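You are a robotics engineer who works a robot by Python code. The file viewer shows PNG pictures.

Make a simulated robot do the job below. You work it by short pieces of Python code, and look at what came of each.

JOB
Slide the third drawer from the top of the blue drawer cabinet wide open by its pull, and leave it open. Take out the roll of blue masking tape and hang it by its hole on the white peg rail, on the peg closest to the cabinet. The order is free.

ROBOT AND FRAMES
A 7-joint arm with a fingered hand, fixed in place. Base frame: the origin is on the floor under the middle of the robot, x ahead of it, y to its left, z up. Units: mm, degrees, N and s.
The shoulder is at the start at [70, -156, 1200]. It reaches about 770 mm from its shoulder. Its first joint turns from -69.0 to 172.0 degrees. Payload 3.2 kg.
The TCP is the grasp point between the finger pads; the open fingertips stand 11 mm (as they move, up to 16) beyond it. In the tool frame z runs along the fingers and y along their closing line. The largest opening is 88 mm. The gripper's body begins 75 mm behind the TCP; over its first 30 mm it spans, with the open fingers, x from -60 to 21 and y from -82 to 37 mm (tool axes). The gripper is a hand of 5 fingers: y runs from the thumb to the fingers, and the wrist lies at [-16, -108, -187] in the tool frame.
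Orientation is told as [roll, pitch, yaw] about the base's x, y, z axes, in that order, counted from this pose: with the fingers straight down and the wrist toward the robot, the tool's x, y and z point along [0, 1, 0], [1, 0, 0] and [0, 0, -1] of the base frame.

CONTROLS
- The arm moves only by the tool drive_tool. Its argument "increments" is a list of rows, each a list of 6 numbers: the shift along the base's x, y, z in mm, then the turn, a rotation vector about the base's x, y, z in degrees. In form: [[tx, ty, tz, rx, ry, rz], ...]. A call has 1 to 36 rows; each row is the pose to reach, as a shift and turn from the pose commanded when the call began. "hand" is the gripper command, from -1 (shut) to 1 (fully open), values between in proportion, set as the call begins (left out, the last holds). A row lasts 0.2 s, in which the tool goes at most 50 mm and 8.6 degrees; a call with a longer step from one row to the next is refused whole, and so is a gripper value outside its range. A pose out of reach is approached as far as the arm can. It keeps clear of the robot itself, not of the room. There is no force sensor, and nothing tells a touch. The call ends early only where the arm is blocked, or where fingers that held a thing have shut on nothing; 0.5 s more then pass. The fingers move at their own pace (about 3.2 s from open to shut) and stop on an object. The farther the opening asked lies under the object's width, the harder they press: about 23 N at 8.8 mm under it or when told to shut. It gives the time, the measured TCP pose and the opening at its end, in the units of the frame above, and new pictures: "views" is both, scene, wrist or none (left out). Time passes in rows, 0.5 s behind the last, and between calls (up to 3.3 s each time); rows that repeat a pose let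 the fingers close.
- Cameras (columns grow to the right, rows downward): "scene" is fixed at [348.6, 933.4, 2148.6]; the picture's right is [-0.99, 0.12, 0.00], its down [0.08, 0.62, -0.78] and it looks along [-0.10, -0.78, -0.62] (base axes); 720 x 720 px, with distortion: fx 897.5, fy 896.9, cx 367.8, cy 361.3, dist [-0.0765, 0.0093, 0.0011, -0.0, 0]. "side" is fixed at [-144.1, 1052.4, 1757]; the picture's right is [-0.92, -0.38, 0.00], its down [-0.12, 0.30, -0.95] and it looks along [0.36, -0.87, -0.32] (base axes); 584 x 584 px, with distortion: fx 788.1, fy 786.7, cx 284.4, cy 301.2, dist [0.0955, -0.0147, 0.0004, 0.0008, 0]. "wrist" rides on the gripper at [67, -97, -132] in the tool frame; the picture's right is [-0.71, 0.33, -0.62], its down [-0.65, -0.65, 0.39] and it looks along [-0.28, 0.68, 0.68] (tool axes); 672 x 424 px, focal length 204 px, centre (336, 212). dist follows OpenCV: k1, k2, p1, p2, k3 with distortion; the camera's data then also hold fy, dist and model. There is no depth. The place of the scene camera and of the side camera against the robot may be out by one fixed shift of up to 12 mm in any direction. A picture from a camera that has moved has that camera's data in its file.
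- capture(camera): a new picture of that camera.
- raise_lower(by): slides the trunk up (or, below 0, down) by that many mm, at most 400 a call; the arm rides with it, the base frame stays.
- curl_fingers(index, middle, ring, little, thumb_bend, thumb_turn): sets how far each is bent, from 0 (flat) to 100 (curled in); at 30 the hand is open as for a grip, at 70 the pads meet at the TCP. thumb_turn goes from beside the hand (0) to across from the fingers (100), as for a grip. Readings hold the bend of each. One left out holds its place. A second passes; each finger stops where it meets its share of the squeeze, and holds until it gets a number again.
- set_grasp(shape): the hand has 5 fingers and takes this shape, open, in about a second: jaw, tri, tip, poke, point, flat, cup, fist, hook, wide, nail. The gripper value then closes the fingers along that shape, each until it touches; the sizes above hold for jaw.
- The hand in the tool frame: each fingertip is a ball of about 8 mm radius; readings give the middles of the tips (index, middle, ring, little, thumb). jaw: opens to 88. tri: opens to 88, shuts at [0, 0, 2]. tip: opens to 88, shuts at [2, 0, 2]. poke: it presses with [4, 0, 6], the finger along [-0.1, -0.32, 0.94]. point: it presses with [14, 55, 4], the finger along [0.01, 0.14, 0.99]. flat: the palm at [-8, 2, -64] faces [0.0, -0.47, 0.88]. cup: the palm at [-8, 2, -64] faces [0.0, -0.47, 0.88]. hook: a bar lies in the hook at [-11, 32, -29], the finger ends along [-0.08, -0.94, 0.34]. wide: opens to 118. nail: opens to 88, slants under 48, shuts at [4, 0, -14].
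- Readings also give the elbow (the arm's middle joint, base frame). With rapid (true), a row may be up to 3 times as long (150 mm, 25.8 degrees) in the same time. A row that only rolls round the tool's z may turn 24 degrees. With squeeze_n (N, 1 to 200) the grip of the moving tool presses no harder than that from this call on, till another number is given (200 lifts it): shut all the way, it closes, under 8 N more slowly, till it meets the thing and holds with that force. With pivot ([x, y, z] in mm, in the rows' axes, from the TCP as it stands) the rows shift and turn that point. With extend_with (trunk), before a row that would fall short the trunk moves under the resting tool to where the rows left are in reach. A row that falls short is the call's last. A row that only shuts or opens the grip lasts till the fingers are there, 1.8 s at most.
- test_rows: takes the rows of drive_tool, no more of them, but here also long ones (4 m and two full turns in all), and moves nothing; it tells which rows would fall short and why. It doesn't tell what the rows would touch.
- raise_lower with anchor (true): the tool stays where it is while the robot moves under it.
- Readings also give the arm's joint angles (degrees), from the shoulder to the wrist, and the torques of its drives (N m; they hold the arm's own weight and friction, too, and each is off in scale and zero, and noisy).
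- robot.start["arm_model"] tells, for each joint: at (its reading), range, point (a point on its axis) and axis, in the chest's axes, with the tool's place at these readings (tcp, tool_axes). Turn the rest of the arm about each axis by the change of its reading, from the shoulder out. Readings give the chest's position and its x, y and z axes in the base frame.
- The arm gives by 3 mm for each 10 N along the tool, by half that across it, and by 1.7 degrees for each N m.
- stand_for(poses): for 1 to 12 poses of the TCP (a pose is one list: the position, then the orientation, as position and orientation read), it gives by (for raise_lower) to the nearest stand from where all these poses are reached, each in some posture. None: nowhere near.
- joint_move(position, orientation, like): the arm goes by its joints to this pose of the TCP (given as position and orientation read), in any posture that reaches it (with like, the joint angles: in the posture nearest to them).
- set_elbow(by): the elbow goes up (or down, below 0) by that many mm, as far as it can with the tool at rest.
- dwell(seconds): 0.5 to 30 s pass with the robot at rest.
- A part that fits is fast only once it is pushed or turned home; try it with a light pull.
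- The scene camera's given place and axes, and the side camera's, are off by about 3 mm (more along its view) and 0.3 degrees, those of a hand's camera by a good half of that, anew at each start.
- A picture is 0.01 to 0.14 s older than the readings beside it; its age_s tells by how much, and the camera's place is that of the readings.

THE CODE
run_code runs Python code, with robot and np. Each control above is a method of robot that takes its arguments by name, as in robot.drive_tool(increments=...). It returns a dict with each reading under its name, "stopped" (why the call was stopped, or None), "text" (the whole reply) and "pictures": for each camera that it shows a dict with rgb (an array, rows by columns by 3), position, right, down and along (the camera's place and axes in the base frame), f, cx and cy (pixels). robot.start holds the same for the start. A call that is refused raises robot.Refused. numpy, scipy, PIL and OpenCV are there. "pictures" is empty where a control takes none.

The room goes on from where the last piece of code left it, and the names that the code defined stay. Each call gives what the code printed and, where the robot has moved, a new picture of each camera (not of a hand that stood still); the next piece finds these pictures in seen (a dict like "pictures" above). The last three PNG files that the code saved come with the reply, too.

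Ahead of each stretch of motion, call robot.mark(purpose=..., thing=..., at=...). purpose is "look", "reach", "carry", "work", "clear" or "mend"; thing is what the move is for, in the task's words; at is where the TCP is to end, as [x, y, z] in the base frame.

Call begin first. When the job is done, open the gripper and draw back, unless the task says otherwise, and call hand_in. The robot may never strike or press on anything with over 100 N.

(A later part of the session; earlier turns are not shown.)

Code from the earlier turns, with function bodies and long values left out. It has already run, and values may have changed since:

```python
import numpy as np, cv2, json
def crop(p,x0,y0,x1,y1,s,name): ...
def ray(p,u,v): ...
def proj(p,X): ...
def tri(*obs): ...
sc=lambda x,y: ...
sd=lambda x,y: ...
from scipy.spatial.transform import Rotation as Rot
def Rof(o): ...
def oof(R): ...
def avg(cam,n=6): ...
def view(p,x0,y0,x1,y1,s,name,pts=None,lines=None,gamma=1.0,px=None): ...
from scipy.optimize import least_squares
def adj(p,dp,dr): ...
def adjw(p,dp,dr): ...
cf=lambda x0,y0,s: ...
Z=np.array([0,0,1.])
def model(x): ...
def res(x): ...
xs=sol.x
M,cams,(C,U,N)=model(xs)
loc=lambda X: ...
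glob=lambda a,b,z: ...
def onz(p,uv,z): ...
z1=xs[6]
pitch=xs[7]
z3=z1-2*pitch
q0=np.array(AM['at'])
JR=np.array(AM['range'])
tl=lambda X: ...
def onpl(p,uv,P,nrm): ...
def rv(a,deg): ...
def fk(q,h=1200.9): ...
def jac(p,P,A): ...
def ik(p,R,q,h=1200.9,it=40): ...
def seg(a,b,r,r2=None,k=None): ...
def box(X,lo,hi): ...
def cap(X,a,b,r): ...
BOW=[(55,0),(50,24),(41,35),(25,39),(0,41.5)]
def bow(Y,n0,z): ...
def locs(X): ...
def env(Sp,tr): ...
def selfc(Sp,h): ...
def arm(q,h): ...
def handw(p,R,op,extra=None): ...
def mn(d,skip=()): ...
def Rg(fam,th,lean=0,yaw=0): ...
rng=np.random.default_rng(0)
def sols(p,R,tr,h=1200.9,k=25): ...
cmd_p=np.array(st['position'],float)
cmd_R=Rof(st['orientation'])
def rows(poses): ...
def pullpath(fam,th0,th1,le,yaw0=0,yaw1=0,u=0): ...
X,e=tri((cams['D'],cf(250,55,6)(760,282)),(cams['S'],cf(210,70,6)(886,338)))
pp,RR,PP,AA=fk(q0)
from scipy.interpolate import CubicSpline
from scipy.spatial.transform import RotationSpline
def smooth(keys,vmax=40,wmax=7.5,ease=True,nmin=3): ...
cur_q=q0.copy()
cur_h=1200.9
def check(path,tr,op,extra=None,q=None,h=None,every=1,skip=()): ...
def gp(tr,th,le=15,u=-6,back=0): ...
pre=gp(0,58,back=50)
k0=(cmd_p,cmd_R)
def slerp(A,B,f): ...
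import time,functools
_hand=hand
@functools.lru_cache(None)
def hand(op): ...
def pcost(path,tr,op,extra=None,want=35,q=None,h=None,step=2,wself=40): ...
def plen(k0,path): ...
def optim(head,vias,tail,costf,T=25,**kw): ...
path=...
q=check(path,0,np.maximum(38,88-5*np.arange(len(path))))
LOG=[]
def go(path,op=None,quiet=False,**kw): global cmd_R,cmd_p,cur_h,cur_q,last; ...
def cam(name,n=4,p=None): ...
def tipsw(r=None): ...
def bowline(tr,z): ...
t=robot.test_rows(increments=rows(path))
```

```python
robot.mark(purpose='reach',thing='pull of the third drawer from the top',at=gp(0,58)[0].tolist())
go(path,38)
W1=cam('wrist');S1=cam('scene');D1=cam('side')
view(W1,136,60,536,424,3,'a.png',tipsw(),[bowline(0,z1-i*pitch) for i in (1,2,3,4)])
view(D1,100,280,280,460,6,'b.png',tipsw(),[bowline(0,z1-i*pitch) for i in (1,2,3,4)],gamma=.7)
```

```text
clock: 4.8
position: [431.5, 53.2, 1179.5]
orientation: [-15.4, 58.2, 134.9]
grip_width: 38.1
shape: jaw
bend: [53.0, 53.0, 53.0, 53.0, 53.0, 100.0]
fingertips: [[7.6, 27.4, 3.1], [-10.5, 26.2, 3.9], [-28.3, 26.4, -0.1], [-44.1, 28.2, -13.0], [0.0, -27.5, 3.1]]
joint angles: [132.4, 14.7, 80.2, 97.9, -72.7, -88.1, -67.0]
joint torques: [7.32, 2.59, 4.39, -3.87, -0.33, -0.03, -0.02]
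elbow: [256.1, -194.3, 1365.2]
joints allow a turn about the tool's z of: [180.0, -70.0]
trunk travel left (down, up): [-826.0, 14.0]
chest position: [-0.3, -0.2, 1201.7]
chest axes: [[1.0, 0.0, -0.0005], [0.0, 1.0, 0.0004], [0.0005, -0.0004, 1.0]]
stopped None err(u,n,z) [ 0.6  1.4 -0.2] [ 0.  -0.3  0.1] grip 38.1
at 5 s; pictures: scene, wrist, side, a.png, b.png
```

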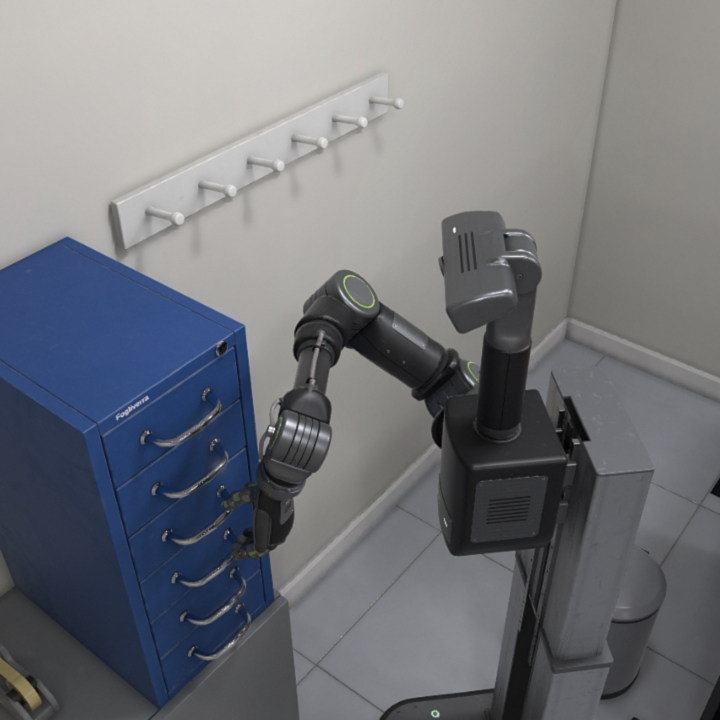

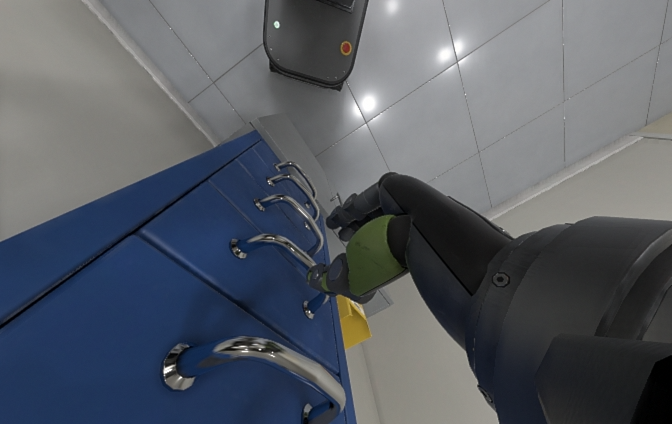

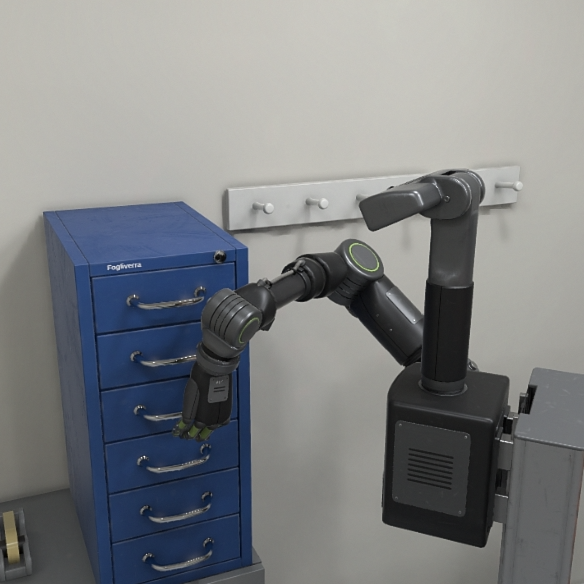

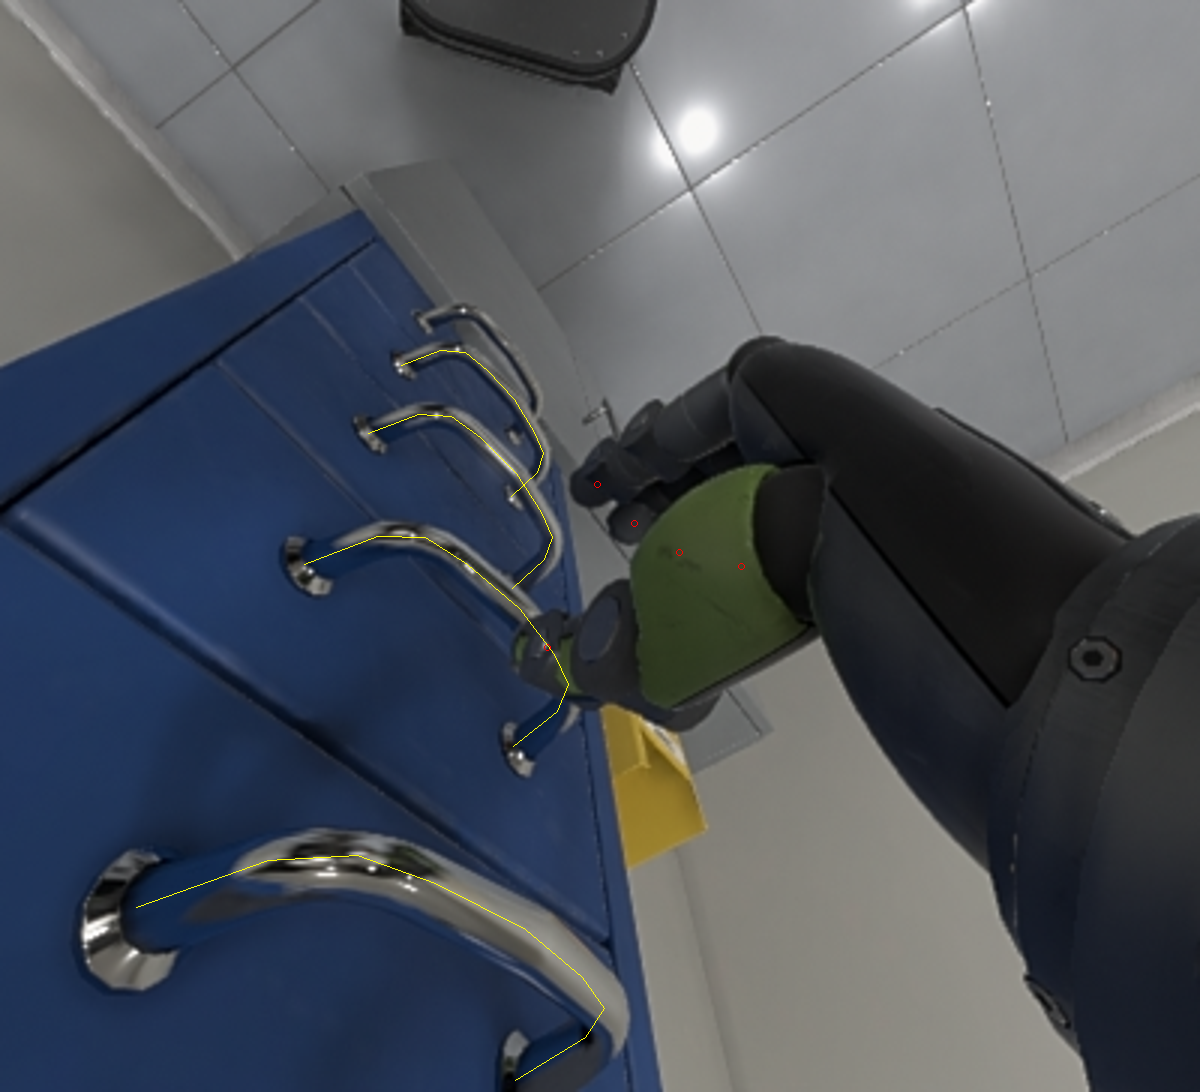

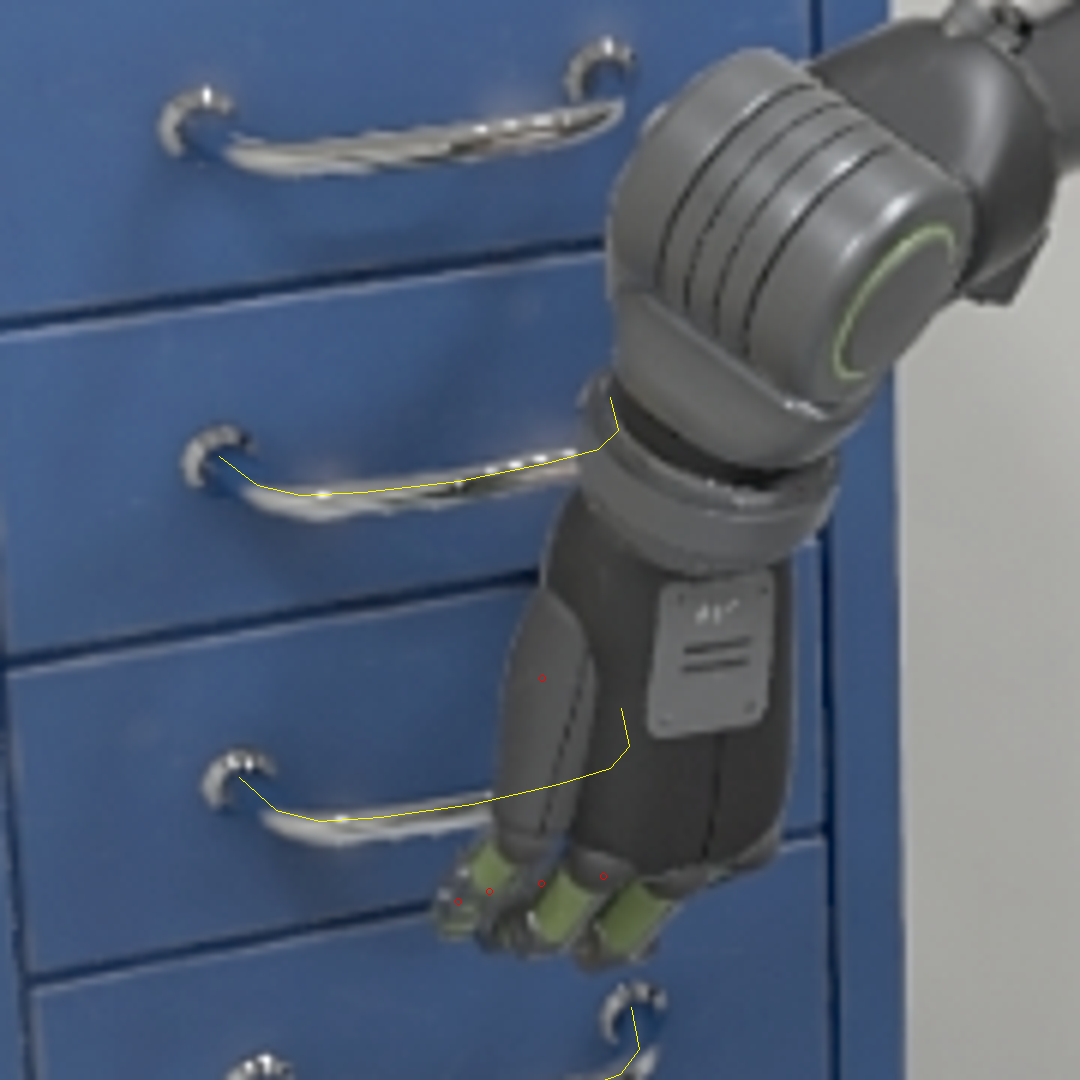

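```python
go([gp(0,58,back=b) for b in (38,20,7,0)],quiet=True)
go([gp(0,58)],0)
W2=cam('wrist');S2=cam('scene')
view(W2,236,140,436,340,5,'a.png',tipsw(),[bowline(0,z3)],gamma=.7)
view(S2,140,440,300,600,6,'b.png',tipsw(),gamma=.6)
print(locs(tipsw()))
```

```text
stopped None err(u,n,z) [1.4 0.9 1.4] [ 0.1 -0.1  0.1] grip 38.1
clock: 9.9
position: [472.5, 31.8, 1154.5]
orientation: [-15.1, 58.0, 135.4]
grip_width: 0.6
shape: jaw
bend: [72.0, 70.0, 69.0, 67.0, 69.0, 100.0]
fingertips: [[7.6, 5.0, -0.5], [-11.8, 5.6, 4.1], [-26.5, 9.2, 0.0], [-44.3, 12.7, -12.0], [-0.3, -7.6, 2.2]]
joint angles: [129.4, 17.0, 75.4, 95.9, -76.1, -84.1, -72.1]
joint torques: [7.55, 1.14, 5.28, -3.7, -0.03, 0.23, 0.17]
elbow: [262.7, -204.8, 1352.6]
joints allow a turn about the tool's z of: [190.0, -80.0]
trunk travel left (down, up): [-826.0, 14.0]
chest position: [1.5, -1.7, 1201.9]
chest axes: [[1.0, -0.0001, -0.0014], [0.0001, 1.0, 0.0012], [0.0014, -0.0012, 1.0]]
stopped None err(u,n,z) [ 1.4 -1.8  0.4] [ 0.  -0.   0.3] grip 0.6
[[ -10.3   34.9 1149.5]
 [   9.7   35.8 1149.3]
 [  22.7   44.3 1150.4]
 [  36.7   60.  1156. ]
 [  -1.9   27.7 1159.9]]
at 10 s; pictures: scene, wrist, side, a.png, b.png
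```

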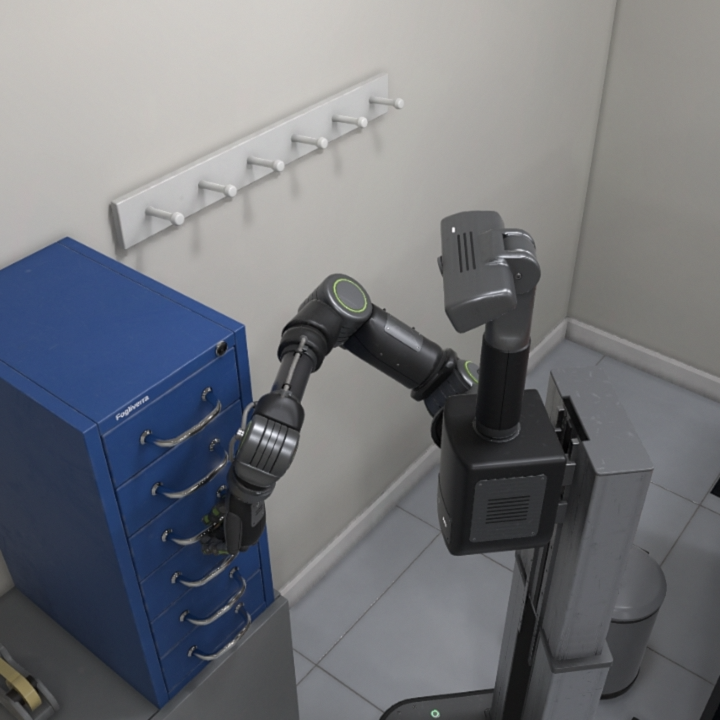

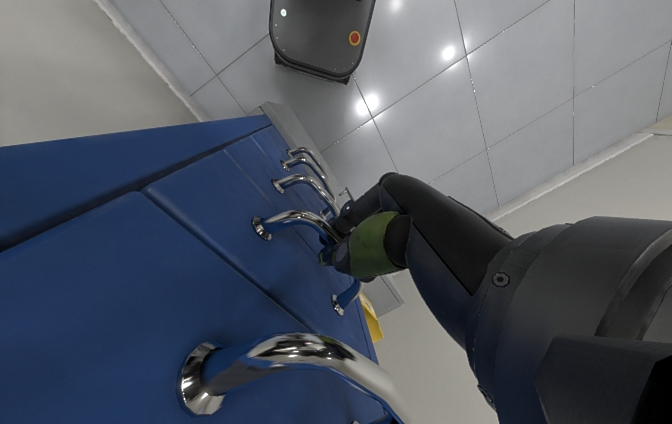

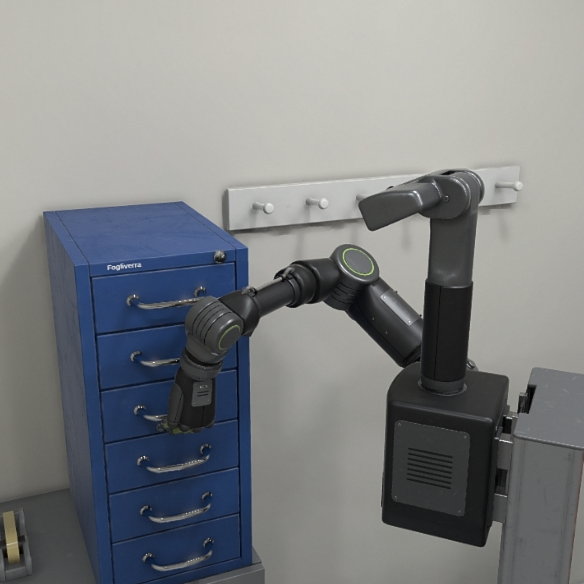

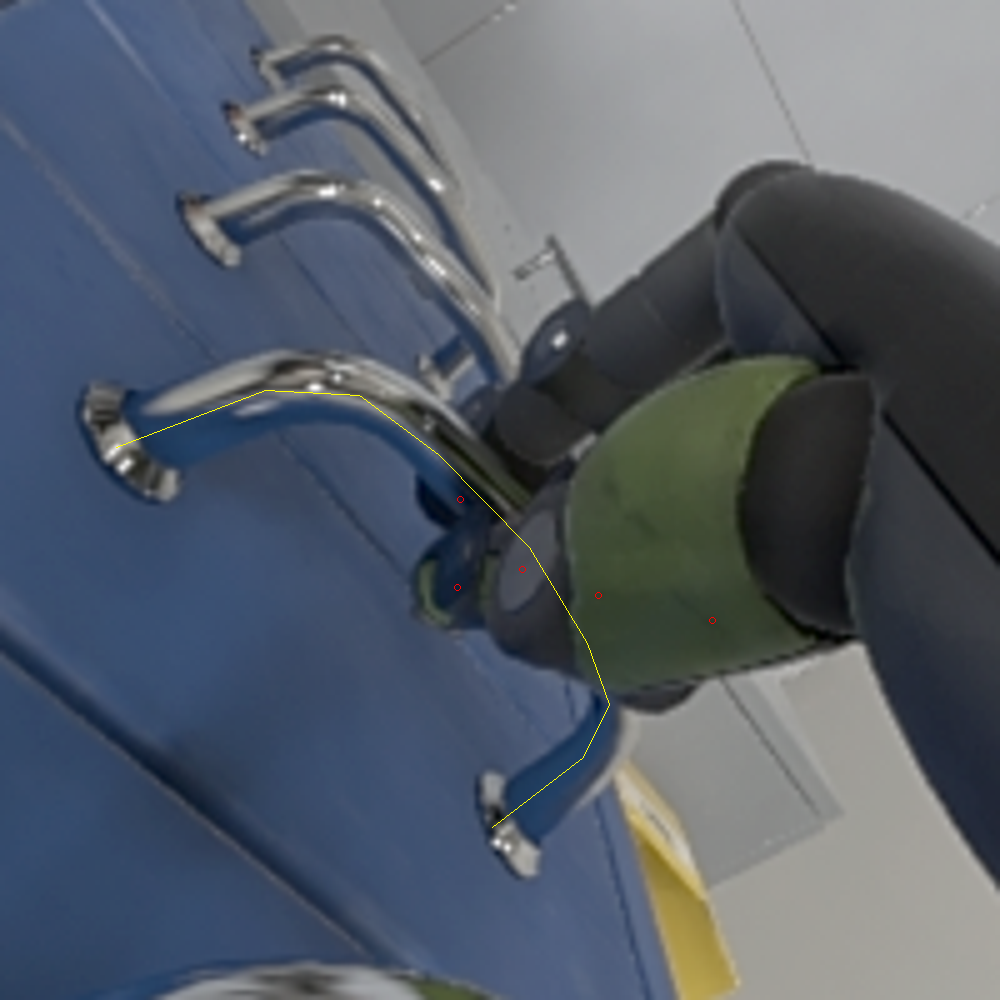

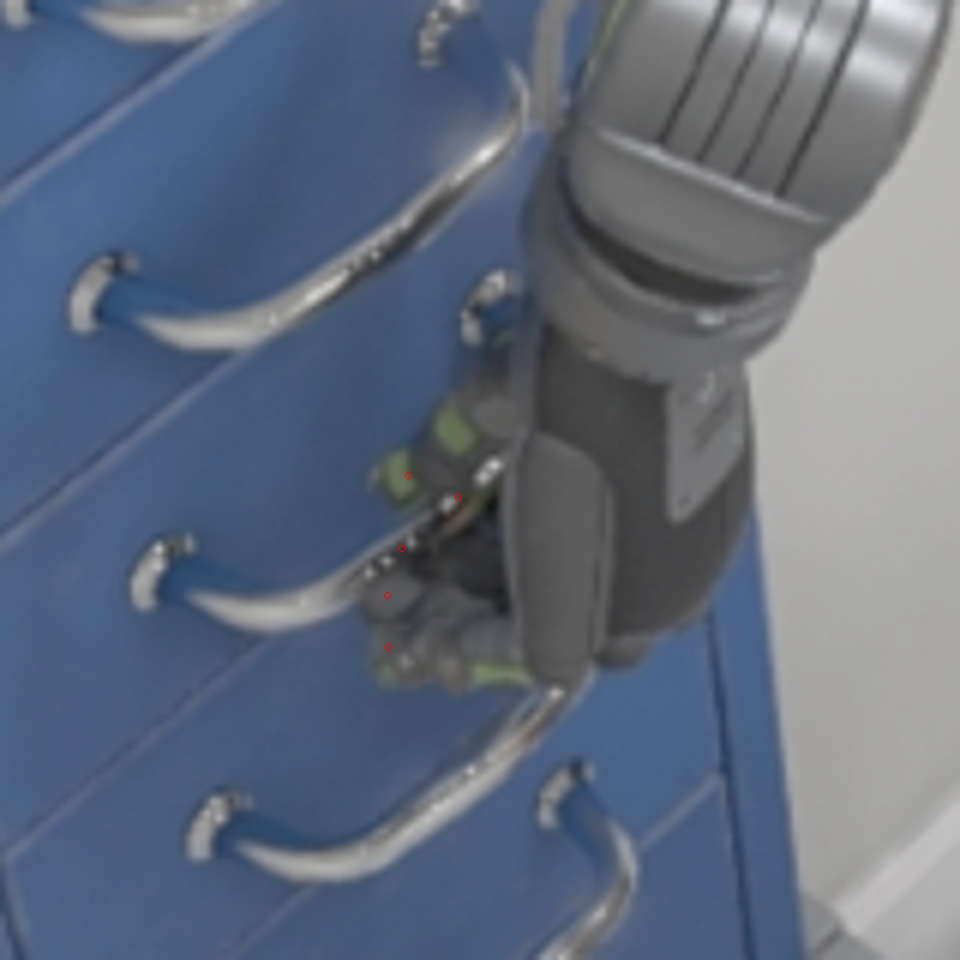

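```python
thf=lambda t:float(np.interp(t,[0,250],[58,25]))
pl=[3,9,19,33,50,70,90,110,130,150,168,182,190]
path=[gp(t,thf(t)) for t in pl]
check(path,pl,0,every=2,skip=('pull3',))
robot.mark(purpose='work',thing='third drawer from the top, by its pull',at=gp(300,25)[0].tolist())
go(path)
def drl(tr): return [bowline(tr,z3),[glob(a,tr,z3+b) for a,b in((-115,-47),(-115,47),(115,47),(115,-47),(-115,-47))]]
W3=cam('wrist');S3=cam('scene');D3=cam('side')
view(W3,0,0,672,424,2,'a.png',tipsw(),drl(190),gamma=.7)
view(S3,100,400,420,720,3.5,'b.png',tipsw(),drl(190),gamma=.6)
```

```text
0 [  -4.   38. 1154.] [129.  17.  76.  96. -76. -84. -71.] 0 hand ('front', 20) arm ('cab', 38) self 77
2 [  -4.   54. 1154.] [129.  16.  77.  96. -74. -84. -70.] 0 hand ('front', 20) arm ('cab', 40) self 76
4 [  -4.   86. 1153.] [129.  14.  79.  96. -71. -84. -67.] 0 hand ('front', 20) arm ('cab', 44) self 74
6 [  -4.  126. 1153.] [128.  12.  83.  95. -67. -83. -64.] 0 hand ('front', 19) arm ('cab', 50) self 71
8 [  -4.  167. 1153.] [127.   9.  85.  94. -63. -82. -60.] 0 hand ('front', 20) arm ('cab', 56) self 67
10 [  -4.  205. 1152.] [126.   6.  88.  94. -60. -80. -57.] 0 hand ('front', 20) arm ('cab', 60) self 63
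12 [  -4.  227. 1152.] [126.   5.  89.  93. -59. -78. -55.] 0 hand ('front', 20) arm ('cab', 62) self 61
clock: 13.1
position: [335.2, 169.6, 1151.3]
orientation: [-15.0, 33.3, 135.2]
grip_width: 0.0
shape: jaw
bend: [70.0, 70.0, 68.0, 72.0, 69.0, 100.0]
fingertips: [[9.9, 6.5, 0.5], [-8.5, 5.2, 3.5], [-27.7, 10.1, 0.2], [-43.3, 4.7, -12.2], [-1.5, -7.0, 0.9]]
joint angles: [126.2, 4.3, 89.3, 92.7, -58.8, -78.5, -54.9]
joint torques: [6.0, 2.48, 5.05, -3.08, 0.33, 0.63, 0.16]
elbow: [269.9, -145.2, 1347.5]
joints allow a turn about the tool's z of: [140.0, -50.0]
trunk travel left (down, up): [-826.0, 14.0]
chest position: [1.2, -0.6, 1199.1]
chest axes: [[1.0, 0.0, -0.0008], [0.0, 1.0, 0.0008], [0.0008, -0.0008, 1.0]]
stopped None err(u,n,z) [ 2.3  0.7 -0.7] [-0.3 -0.3  0. ] grip 0.0
at 13 s; pictures: scene, wrist, side, a.png, b.png
```

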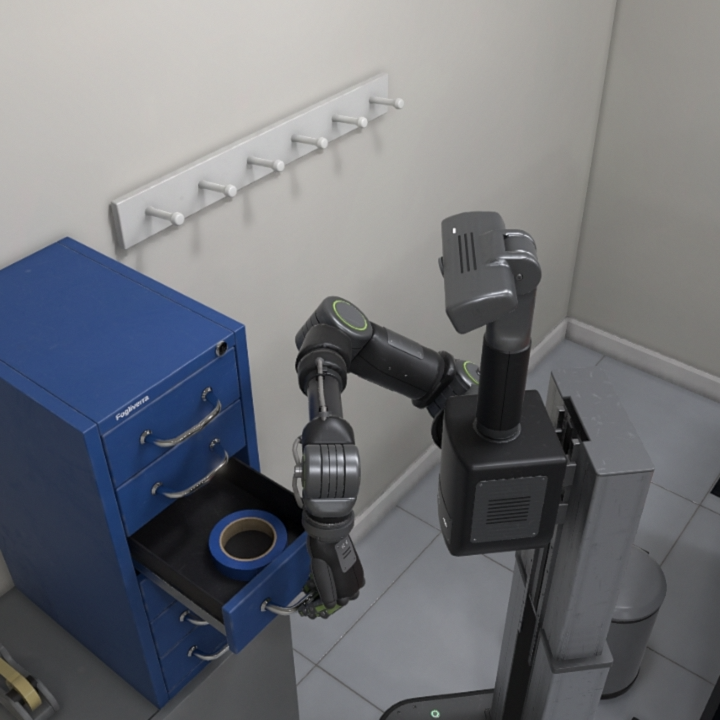

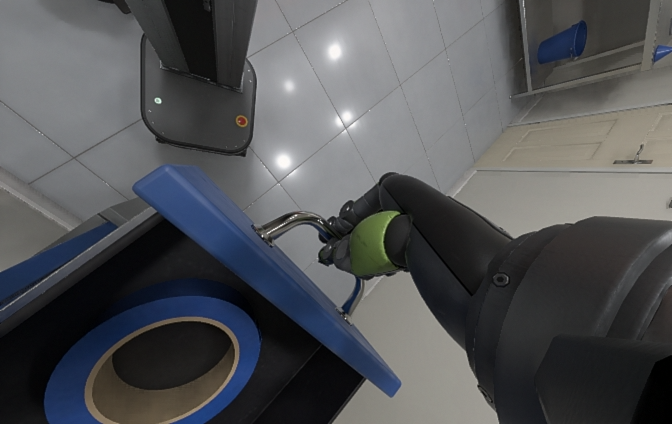

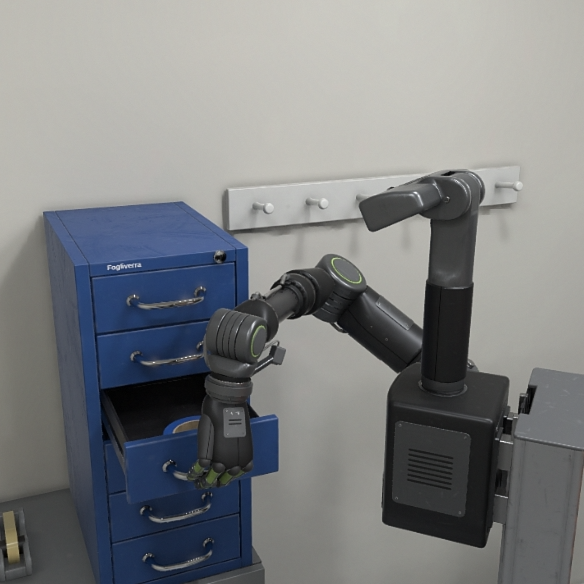

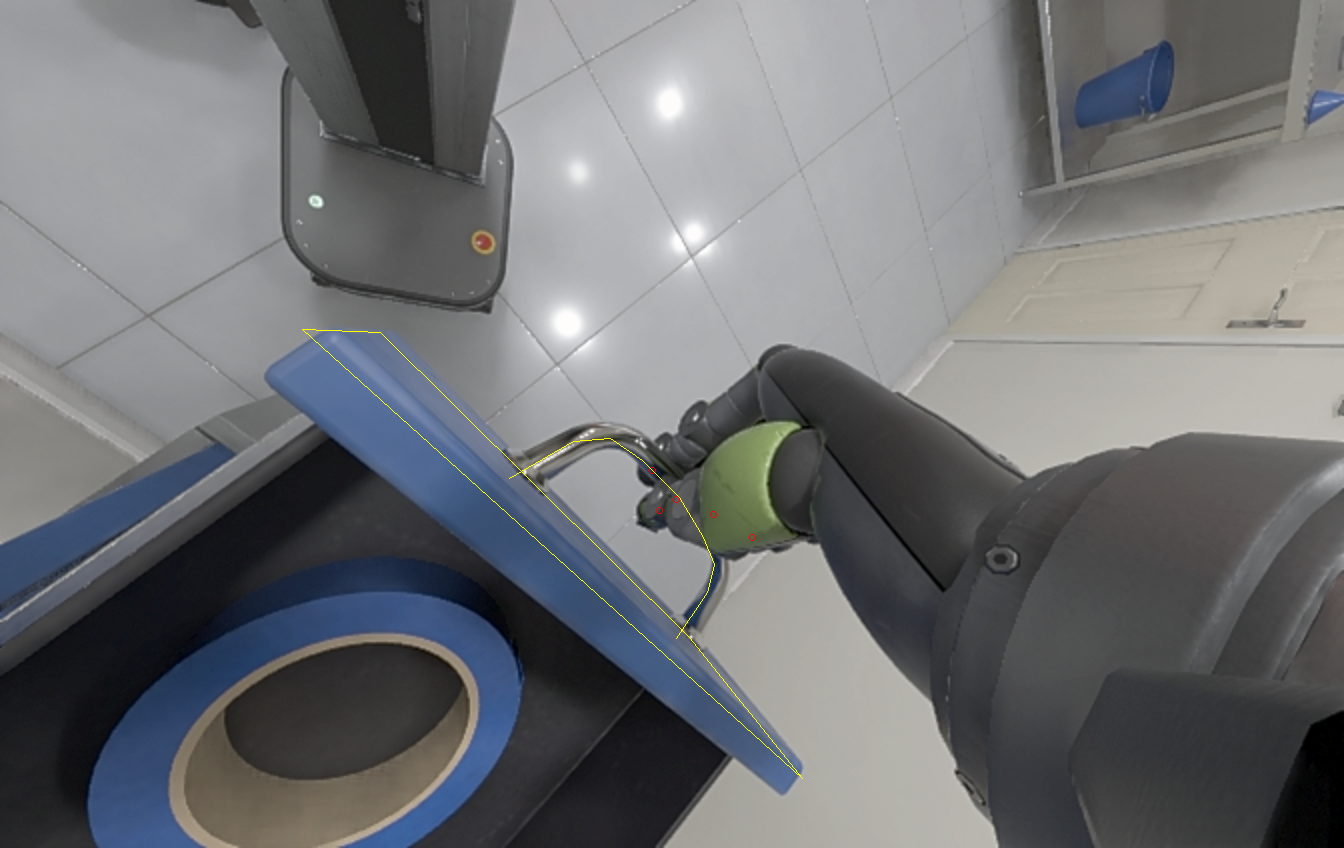

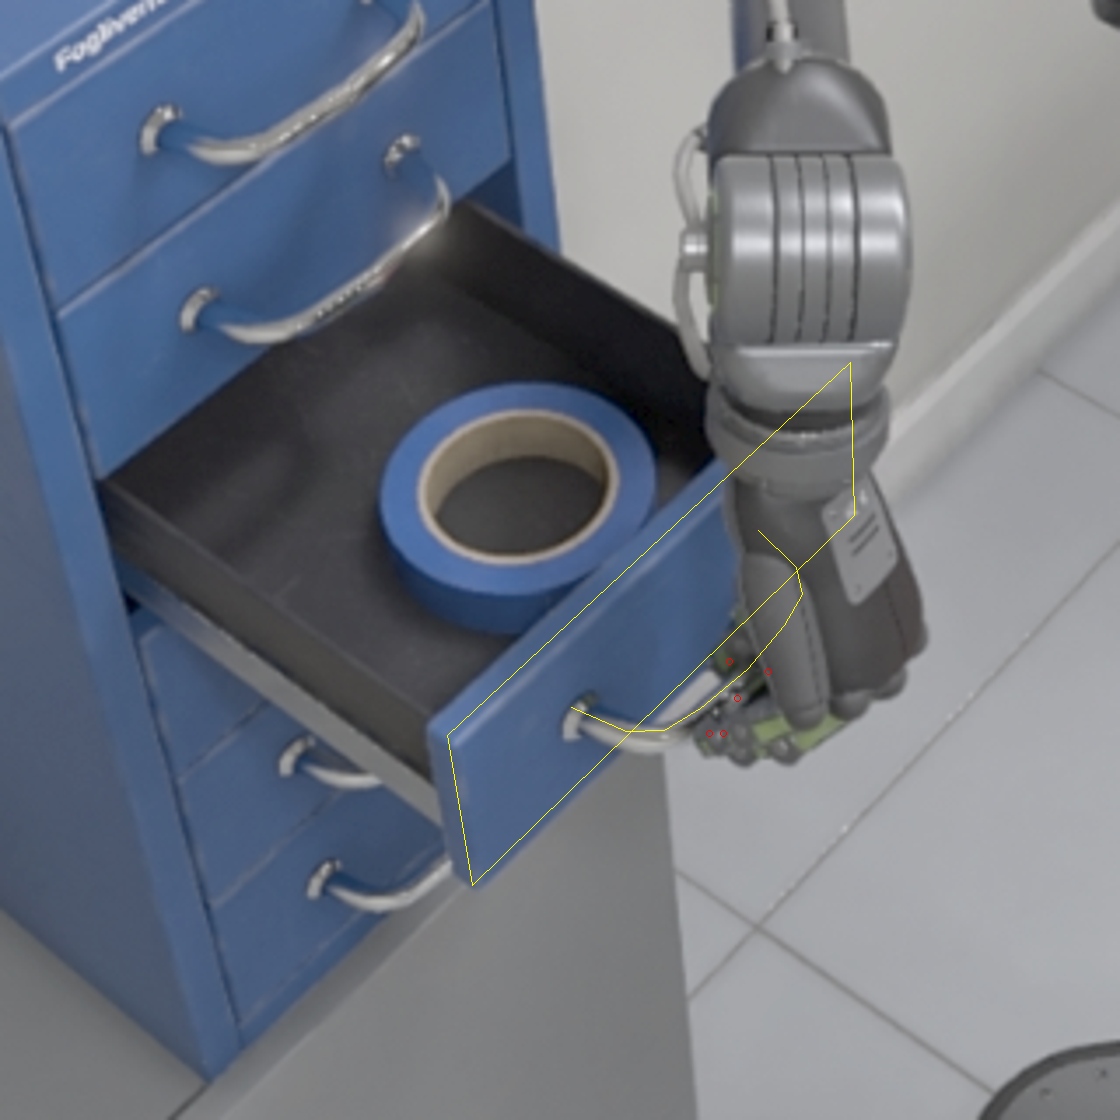

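```python
from scipy.ndimage import map_coordinates
gu,gz=np.meshgrid(np.arange(50,114,1.5),np.arange(-44,47,1.5))
def patch(p,tr):
    X=C+np.outer(gu.ravel(),U)+N*tr+np.outer(z3+gz.ravel(),Z);uv=proj(p,X)
    a=np.concatenate([map_coordinates(p['rgb'][...,c].astype(float),[uv[:,1],uv[:,0]],order=1) for c in range(3)]).reshape(3,-1)
    a=(a-a.mean(1,keepdims=True)).ravel();return a/np.linalg.norm(a)
def travel(p,ref,guess,w=25):
    ts=np.arange(guess-w,guess+w,.5);sc_=[patch(p,t)@ref for t in ts];i=int(np.argmax(sc_));return ts[i],round(sc_[i],2)
tr_now,s_=travel(S3,patch(cams['S'],0),190);print(tr_now,s_)
ref=patch(S3,tr_now)
print(robot.test_rows(increments=rows([gp(t,thf(t)) for t in range(210,361,15)]))['text'])
t=190
for step in [22]+[13]*10:
    r=go([gp(t+step*f,thf(t+step*f)) for f in ((.5,1) if step>15 else (1,))],quiet=True);t+=step
    Sx=cam('scene',2);tn,s_=travel(Sx,ref,tr_now+step)
    en=(np.array(r['position'])-cmd_p)@N
    print(t,'drawer',tn,s_,r['bend'],r['joint torques'])
    lag=step-(tn-tr_now);tr_now=tn
    if r['stopped'] or lag>3 or en<-3 or r['grip_width']>3 or tn<t-1.5: break
W4=cam('wrist');S4=cam('scene');D4=cam('side')
view(W4,0,0,672,424,2,'a.png',tipsw(),drl(tr_now),gamma=.7)
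view(S4,100,400,460,720,3.2,'b.png',tipsw(),drl(tr_now),gamma=.6)
```

```text
194.5 0.68
would fall short: row 11 (row 11: the arm would meet the robot's body; short by 14.0 mm and 0.0 degrees; no clear posture reaches the last pose from here; it does with the tool turned by [9.0, 11.0, 4.0] degrees about the base axes; with extend_with the robot looks for a place from which the rows are in reach)
fingertips at the last pose, as now bent (base frame): [[204.0, 288.0, 1145.0], [218.0, 300.0, 1148.0], [224.0, 318.0, 1153.0], [231.0, 328.0, 1170.0], [219.0, 286.0, 1154.0]]
stopped None err(u,n,z) [2.4 0.8 0.1] [-0.5  0.1 -0. ] grip 0.3
212 drawer 216.5 0.95 [70.0, 71.0, 68.0, 73.0, 69.0, 100.0] [7.25, 2.89, 5.93, -4.32, 0.11, 0.58, 0.22]
stopped None err(u,n,z) [ 2.9 -1.   0.5] [-0.3 -0.   0.2] grip 0.5
225 drawer 228.5 0.95 [70.0, 71.0, 68.0, 73.0, 69.0, 100.0] [7.26, 3.14, 6.75, -4.24, 0.3, 0.92, 0.24]
stopped None err(u,n,z) [ 2.7 -0.4 -1.6] [-0.5  0.   0.3] grip 0.5
238 drawer 241.0 0.94 [70.0, 71.0, 68.0, 73.0, 69.0, 100.0] [6.65, 3.25, 6.63, -4.64, 0.1, 1.03, 0.17]
stopped None err(u,n,z) [ 2.2  0.1 -1.8] [-0.4 -0.   0.3] grip 0.5
251 drawer 254.5 0.92 [70.0, 71.0, 69.0, 73.0, 69.0, 100.0] [6.23, 3.49, 6.06, -4.22, 0.2, 0.81, 0.18]
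stopped None err(u,n,z) [ 2.3 -0.4 -1.5] [-0.5  0.2  0.3] grip 0.5
264 drawer 267.0 0.92 [70.0, 70.0, 69.0, 73.0, 69.0, 100.0] [6.86, 3.7, 6.65, -4.86, 0.11, 1.07, 0.23]
stopped None err(u,n,z) [ 1.7 -0.8 -1. ] [-0.5  0.2  0.4] grip 0.6
277 drawer 280.0 0.92 [70.0, 70.0, 69.0, 73.0, 69.0, 100.0] [6.51, 4.41, 6.43, -5.39, -0.21, 1.28, 0.14]
stopped None err(u,n,z) [ 3.2  0.3 -0.1] [-0.5  0.2  0.4] grip 0.6
290 drawer 293.5 0.89 [70.0, 70.0, 69.0, 73.0, 69.0, 100.0] [6.34, 4.55, 6.46, -5.46, -0.14, 1.26, 0.18]
stopped None err(u,n,z) [ 3.7 -0.8 -1.4] [-0.4  0.1  0.4] grip 0.6
303 drawer 306.0 0.86 [70.0, 70.0, 69.0, 73.0, 69.0, 100.0] [6.2, 4.69, 6.47, -5.38, -0.09, 1.01, 0.2]
stopped None err(u,n,z) [ 2.2 -3.2 -1.6] [-0.3  0.   0.3] grip 0.2
316 drawer 316.5 0.86 [71.0, 71.0, 69.0, 73.0, 69.0, 100.0] [6.09, 4.16, 7.34, -5.34, 0.16, 1.58, 0.22]
at 19 s; pictures: scene, wrist, side, a.png, b.png
```

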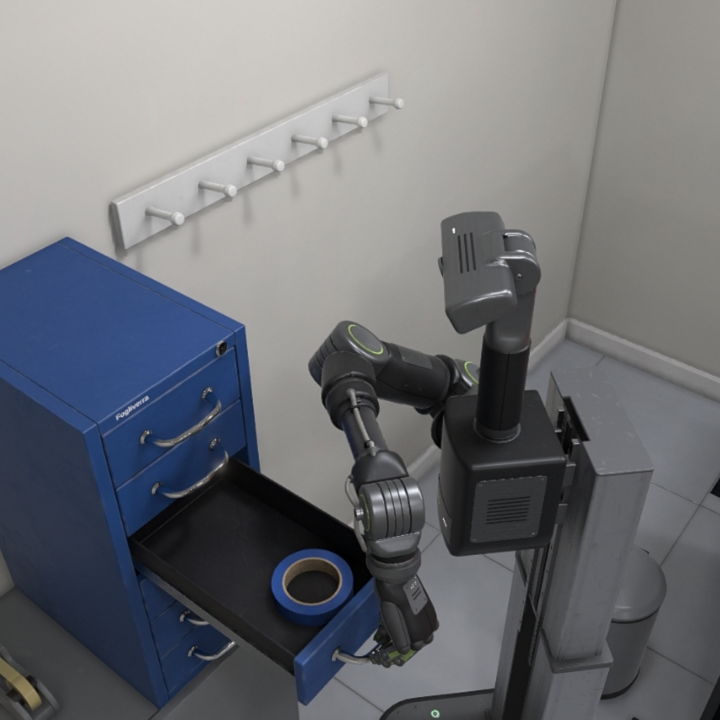

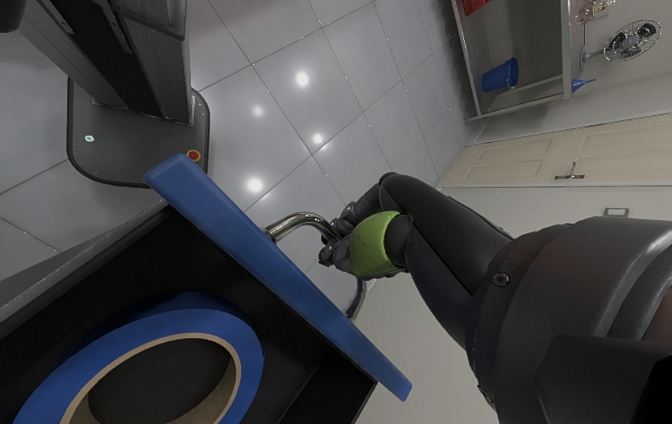

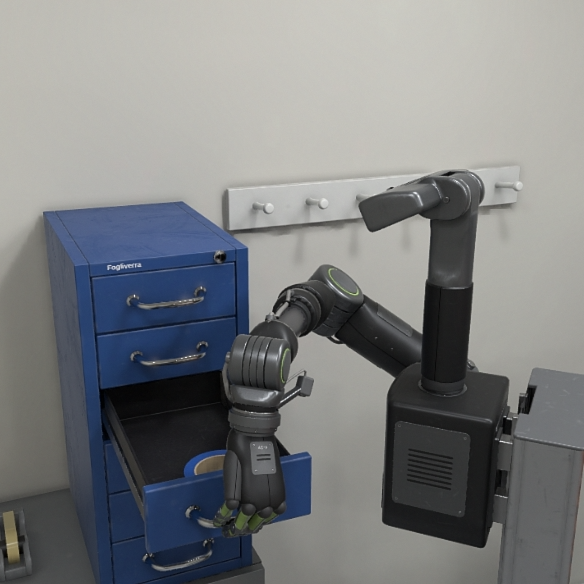

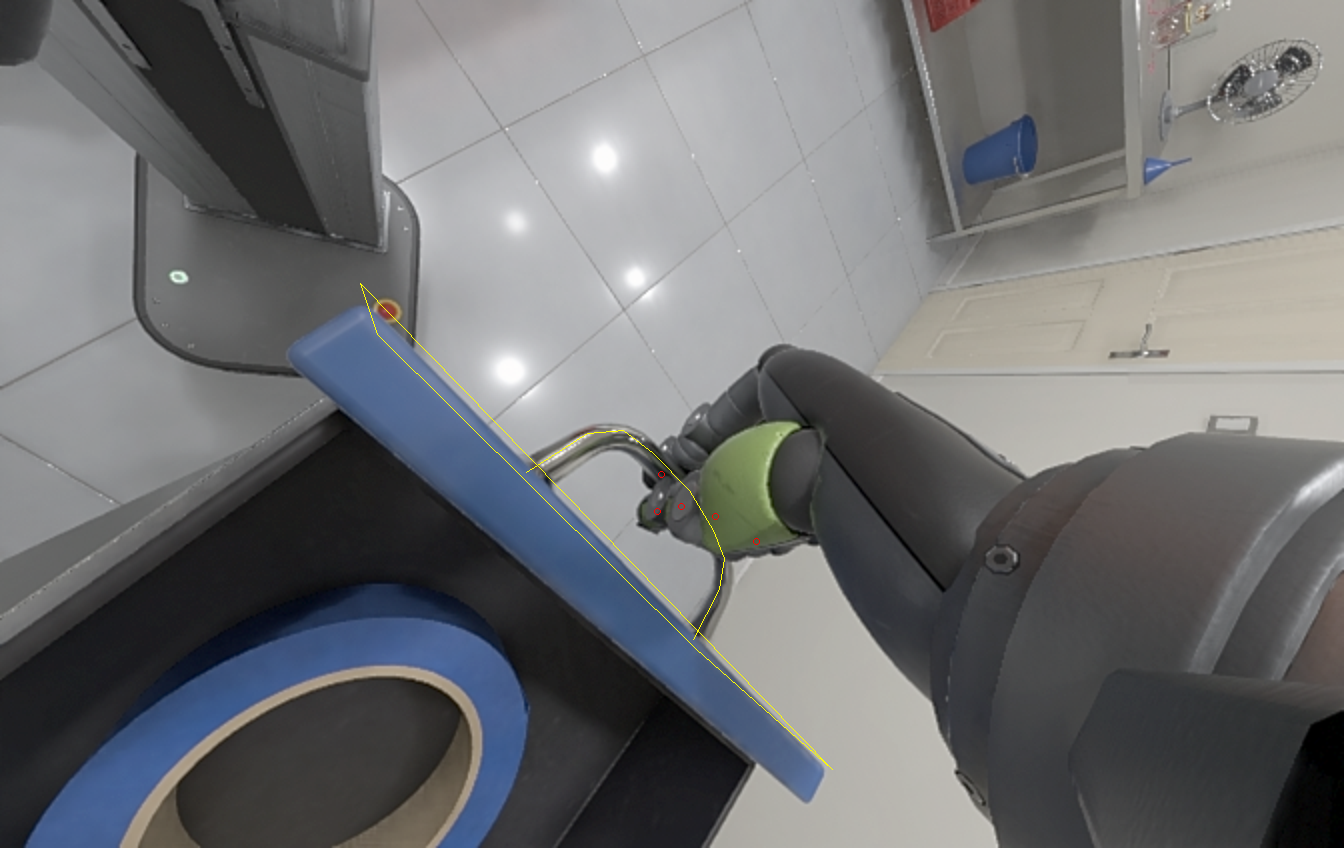

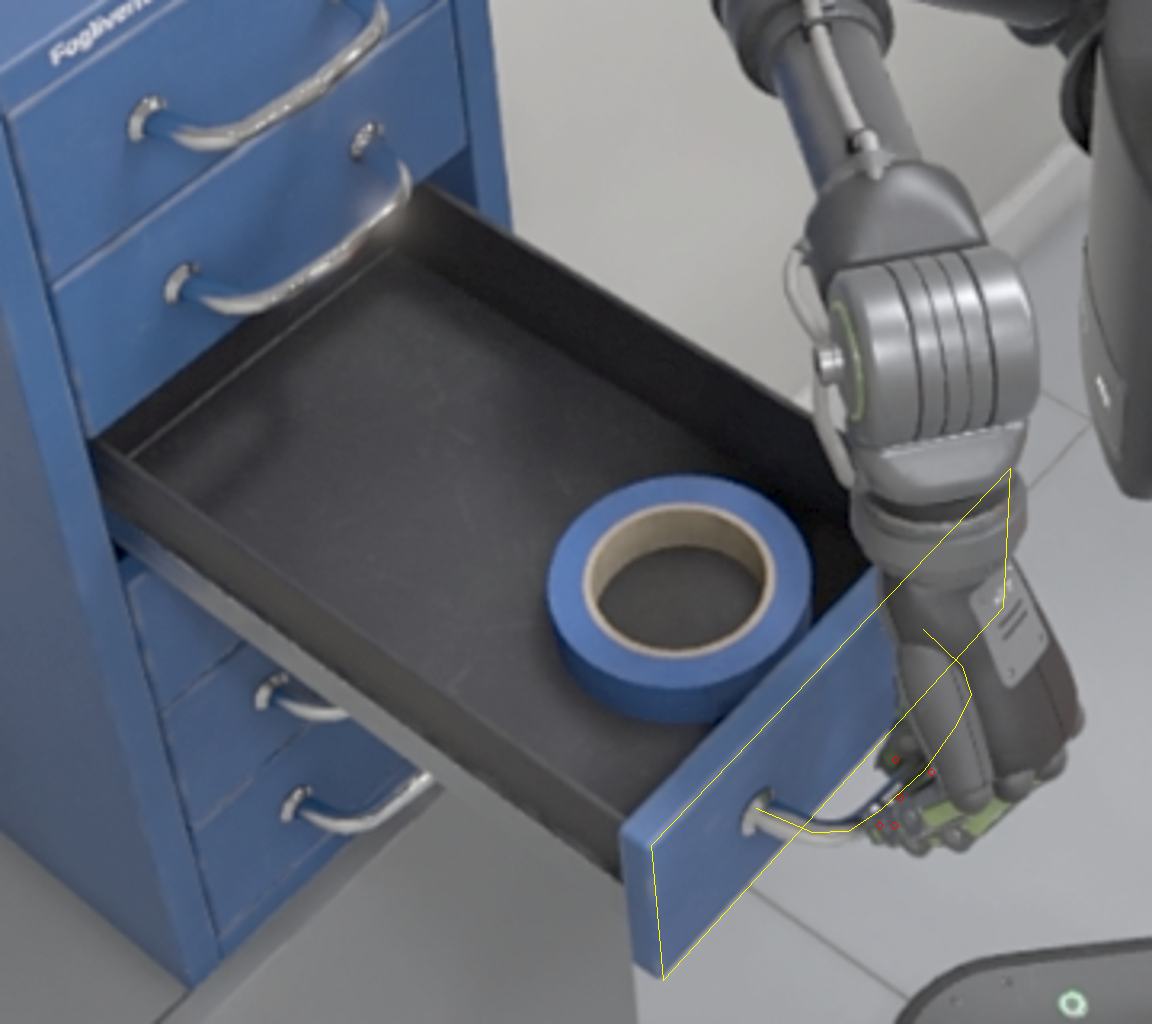

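```python
s5=cf(100,400,3.2);w5=cf(0,0,2);s6=cf(100,400,3.5)
def circ(c,r,z,k=72): 
    a=np.linspace(0,2*np.pi,k);return glob(c[0],c[1],z)+r*(np.outer(np.cos(a),U)+np.outer(np.sin(a),N))
# points: (cam, ring, px, travel)
O=[]
for q in [(547,592),(680,475),(812,575),(680,686),(590,508),(775,505)]: O.append((S4,'ot',s5(*q),0))
for q in [(591,585),(680,510),(768,577),(680,651)]: O.append((S4,'it',s5(*q),0))
for q in [(685,546),(620,572),(745,570)]: O.append((S4,'ib',s5(*q),0))
for q in [(680,722),(600,692)]: O.append((S4,'ob',s5(*q),0))
for q in [(400,617),(200,668),(528,705),(60,790),(470,830)]: O.append((W4,'ot',w5(*q),0))
for q in [(385,677),(250,711),(470,745),(140,830),(410,838)]: O.append((W4,'it',w5(*q),0))
for q in [(178,805),(200,840),(400,818),(458,740)]: O.append((W4,'ib',w5(*q),0))
for q in [(390,584),(280,607),(470,607)]: O.append((W4,'ob',w5(*q),0))
for q in [(385,591),(200,650),(521,685),(89,795),(450,815)]: O.append((W3,'ot',w5(*q),1))
for q in [(380,643),(260,675),(469,705),(185,790),(390,812)]: O.append((W3,'it',w5(*q),1))
for q in [(226,725),(310,779),(420,742)]: O.append((W3,'ib',w5(*q),1))
for q in [(380,557),(270,585),(470,585)]: O.append((W3,'ob',w5(*q),1))
for q in [(380,498),(520,382),(656,478),(520,595)]: O.append((S3,'ot',s6(*q),1))
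for q in [(426,493),(520,416),(610,480),(520,556)]: O.append((S3,'it',s6(*q),1))
for q in [(525,456)]: O.append((S3,'ib',s6(*q),1))
def rr(x):
    cu,cn,cn3,ro,ri,zt,zb=x;o=[]
    for p,k,uv,w in O:
        L=loc(onz(p,uv,zt if k[1]=='t' else zb));o.append(np.hypot(L[0]-cu,L[1]-(cn3 if w else cn))-(ro if k[0]=='o' else ri))
    return o
so=least_squares(rr,[-10,220,100,58,38,1155,1120]);print(so.x,np.round(so.fun,1))
cu,cn,cn3,ro,ri,zt,zb=so.x
for q in [(130,460),(400,245),(410,258),(700,440)]: print('floor',loc(onz(S4,s5(*q),zb)))
for q in [(665,697),(560,845)]: print('floorW',loc(onz(W4,w5(*q),zb)))
X,e=tri((S4,s5(622,818)),(W4,w5(750,767)));print('side top front L',loc(X),e)
X,e=tri((S4,s5(622,829)),(W4,w5(808,803)));print('front rear top L',loc(X),e)
rings=lambda c:[circ(c,r,z) for r in(ro,ri) for z in (zt,zb)]
view(S4,240,520,390,660,7,'a.png',None,rings((cu,cn)),gamma=.6)
view(D4,90,360,330,570,5,'b.png',None,rings((cu,cn)),gamma=.6)
view(W4,0,130,430,424,3,'c.png',None,rings((cu,cn)),gamma=.6)
# external force estimate from torque changes
for a in LOG[-8:]:
    r=a[2];pp,RR,P,A=fk(np.array(r['joint angles']));J=np.cross(A,pp-P)/1000
    print(np.round(J@N,2).tolist(),r['joint torques'],r['chest position'],r['fingertips'][4])
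```

```text
[ -18.3  212.9   90.5   55.8   37.1 1147.  1124.5] [ 1.2  1.8  1.2 -0.5  0.9  1.3  1.   0.7  0.9  0.5 -1.4 -1.8 -2.1  1.4
 -2.4 -1.2  0.3  1.3 -0.6 -6.  -1.   1.6  0.1  0.9 -5.7 -0.6 -1.3  4.
  2.3 -0.3 -1.3 -0.4 -0.6 -1.2  1.2 -0.3  1.7 -0.7  0.8  0.9  0.5  0.6
 -0.8 -1.1  0.5  0.2 -0.7 -1.7  0.6  1.7  1.2  1.1  0.5  1.1  0.9 -0.1
 -1.4]
floor [  73.9  -42.1 1124.5]
floor [-101.4  -41.9 1124.5]
floor [ -98.1  -31.6 1124.5]
floor [ -97.3  156.4 1124.5]
floorW [ 101.1  287.4 1124.5]
floorW [ 100.5  211.7 1124.5]
side top front L [ 102.7  292.1 1182.6] [2.8, 2.8]
front rear top L [ 115.2  301.  1201.8] [0.4, 0.4]
[-0.03, -0.32, 0.26, 0.13, 0.15, 0.16, 0.01] [7.26, 3.14, 6.75, -4.24, 0.3, 0.92, 0.24] [1.0, -0.0, 1200.3] [0.0, -7.0, 1.5]
[-0.03, -0.33, 0.26, 0.13, 0.15, 0.16, 0.01] [6.65, 3.25, 6.63, -4.64, 0.1, 1.03, 0.17] [0.6, -0.7, 1199.6] [0.0, -7.0, 1.5]
[-0.03, -0.33, 0.26, 0.13, 0.14, 0.16, 0.01] [6.23, 3.49, 6.06, -4.22, 0.2, 0.81, 0.18] [0.7, -0.6, 1199.6] [0.0, -7.0, 1.5]
[-0.03, -0.32, 0.27, 0.12, 0.14, 0.16, 0.01] [6.86, 3.7, 6.65, -4.86, 0.11, 1.07, 0.23] [0.7, -0.5, 1199.6] [-2.5, -7.1, 0.1]
[-0.03, -0.32, 0.27, 0.11, 0.14, 0.16, 0.01] [6.51, 4.41, 6.43, -5.39, -0.21, 1.28, 0.14] [-0.2, -0.5, 1199.6] [-2.5, -7.1, 0.1]
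[-0.03, -0.32, 0.28, 0.1, 0.13, 0.17, 0.01] [6.34, 4.55, 6.46, -5.46, -0.14, 1.26, 0.18] [-0.1, -0.3, 1199.6] [-2.5, -7.1, 0.1]
[-0.03, -0.31, 0.28, 0.1, 0.13, 0.17, 0.01] [6.2, 4.69, 6.47, -5.38, -0.09, 1.01, 0.2] [0.2, -0.2, 1199.6] [-2.5, -7.1, 0.1]
[-0.03, -0.31, 0.29, 0.09, 0.13, 0.17, 0.01] [6.09, 4.16, 7.34, -5.34, 0.16, 1.58, 0.22] [2.7, -2.2, 1199.4] [-0.8, -7.6, 2.3]
at 19 s; pictures: a.png, b.png, c.png
```

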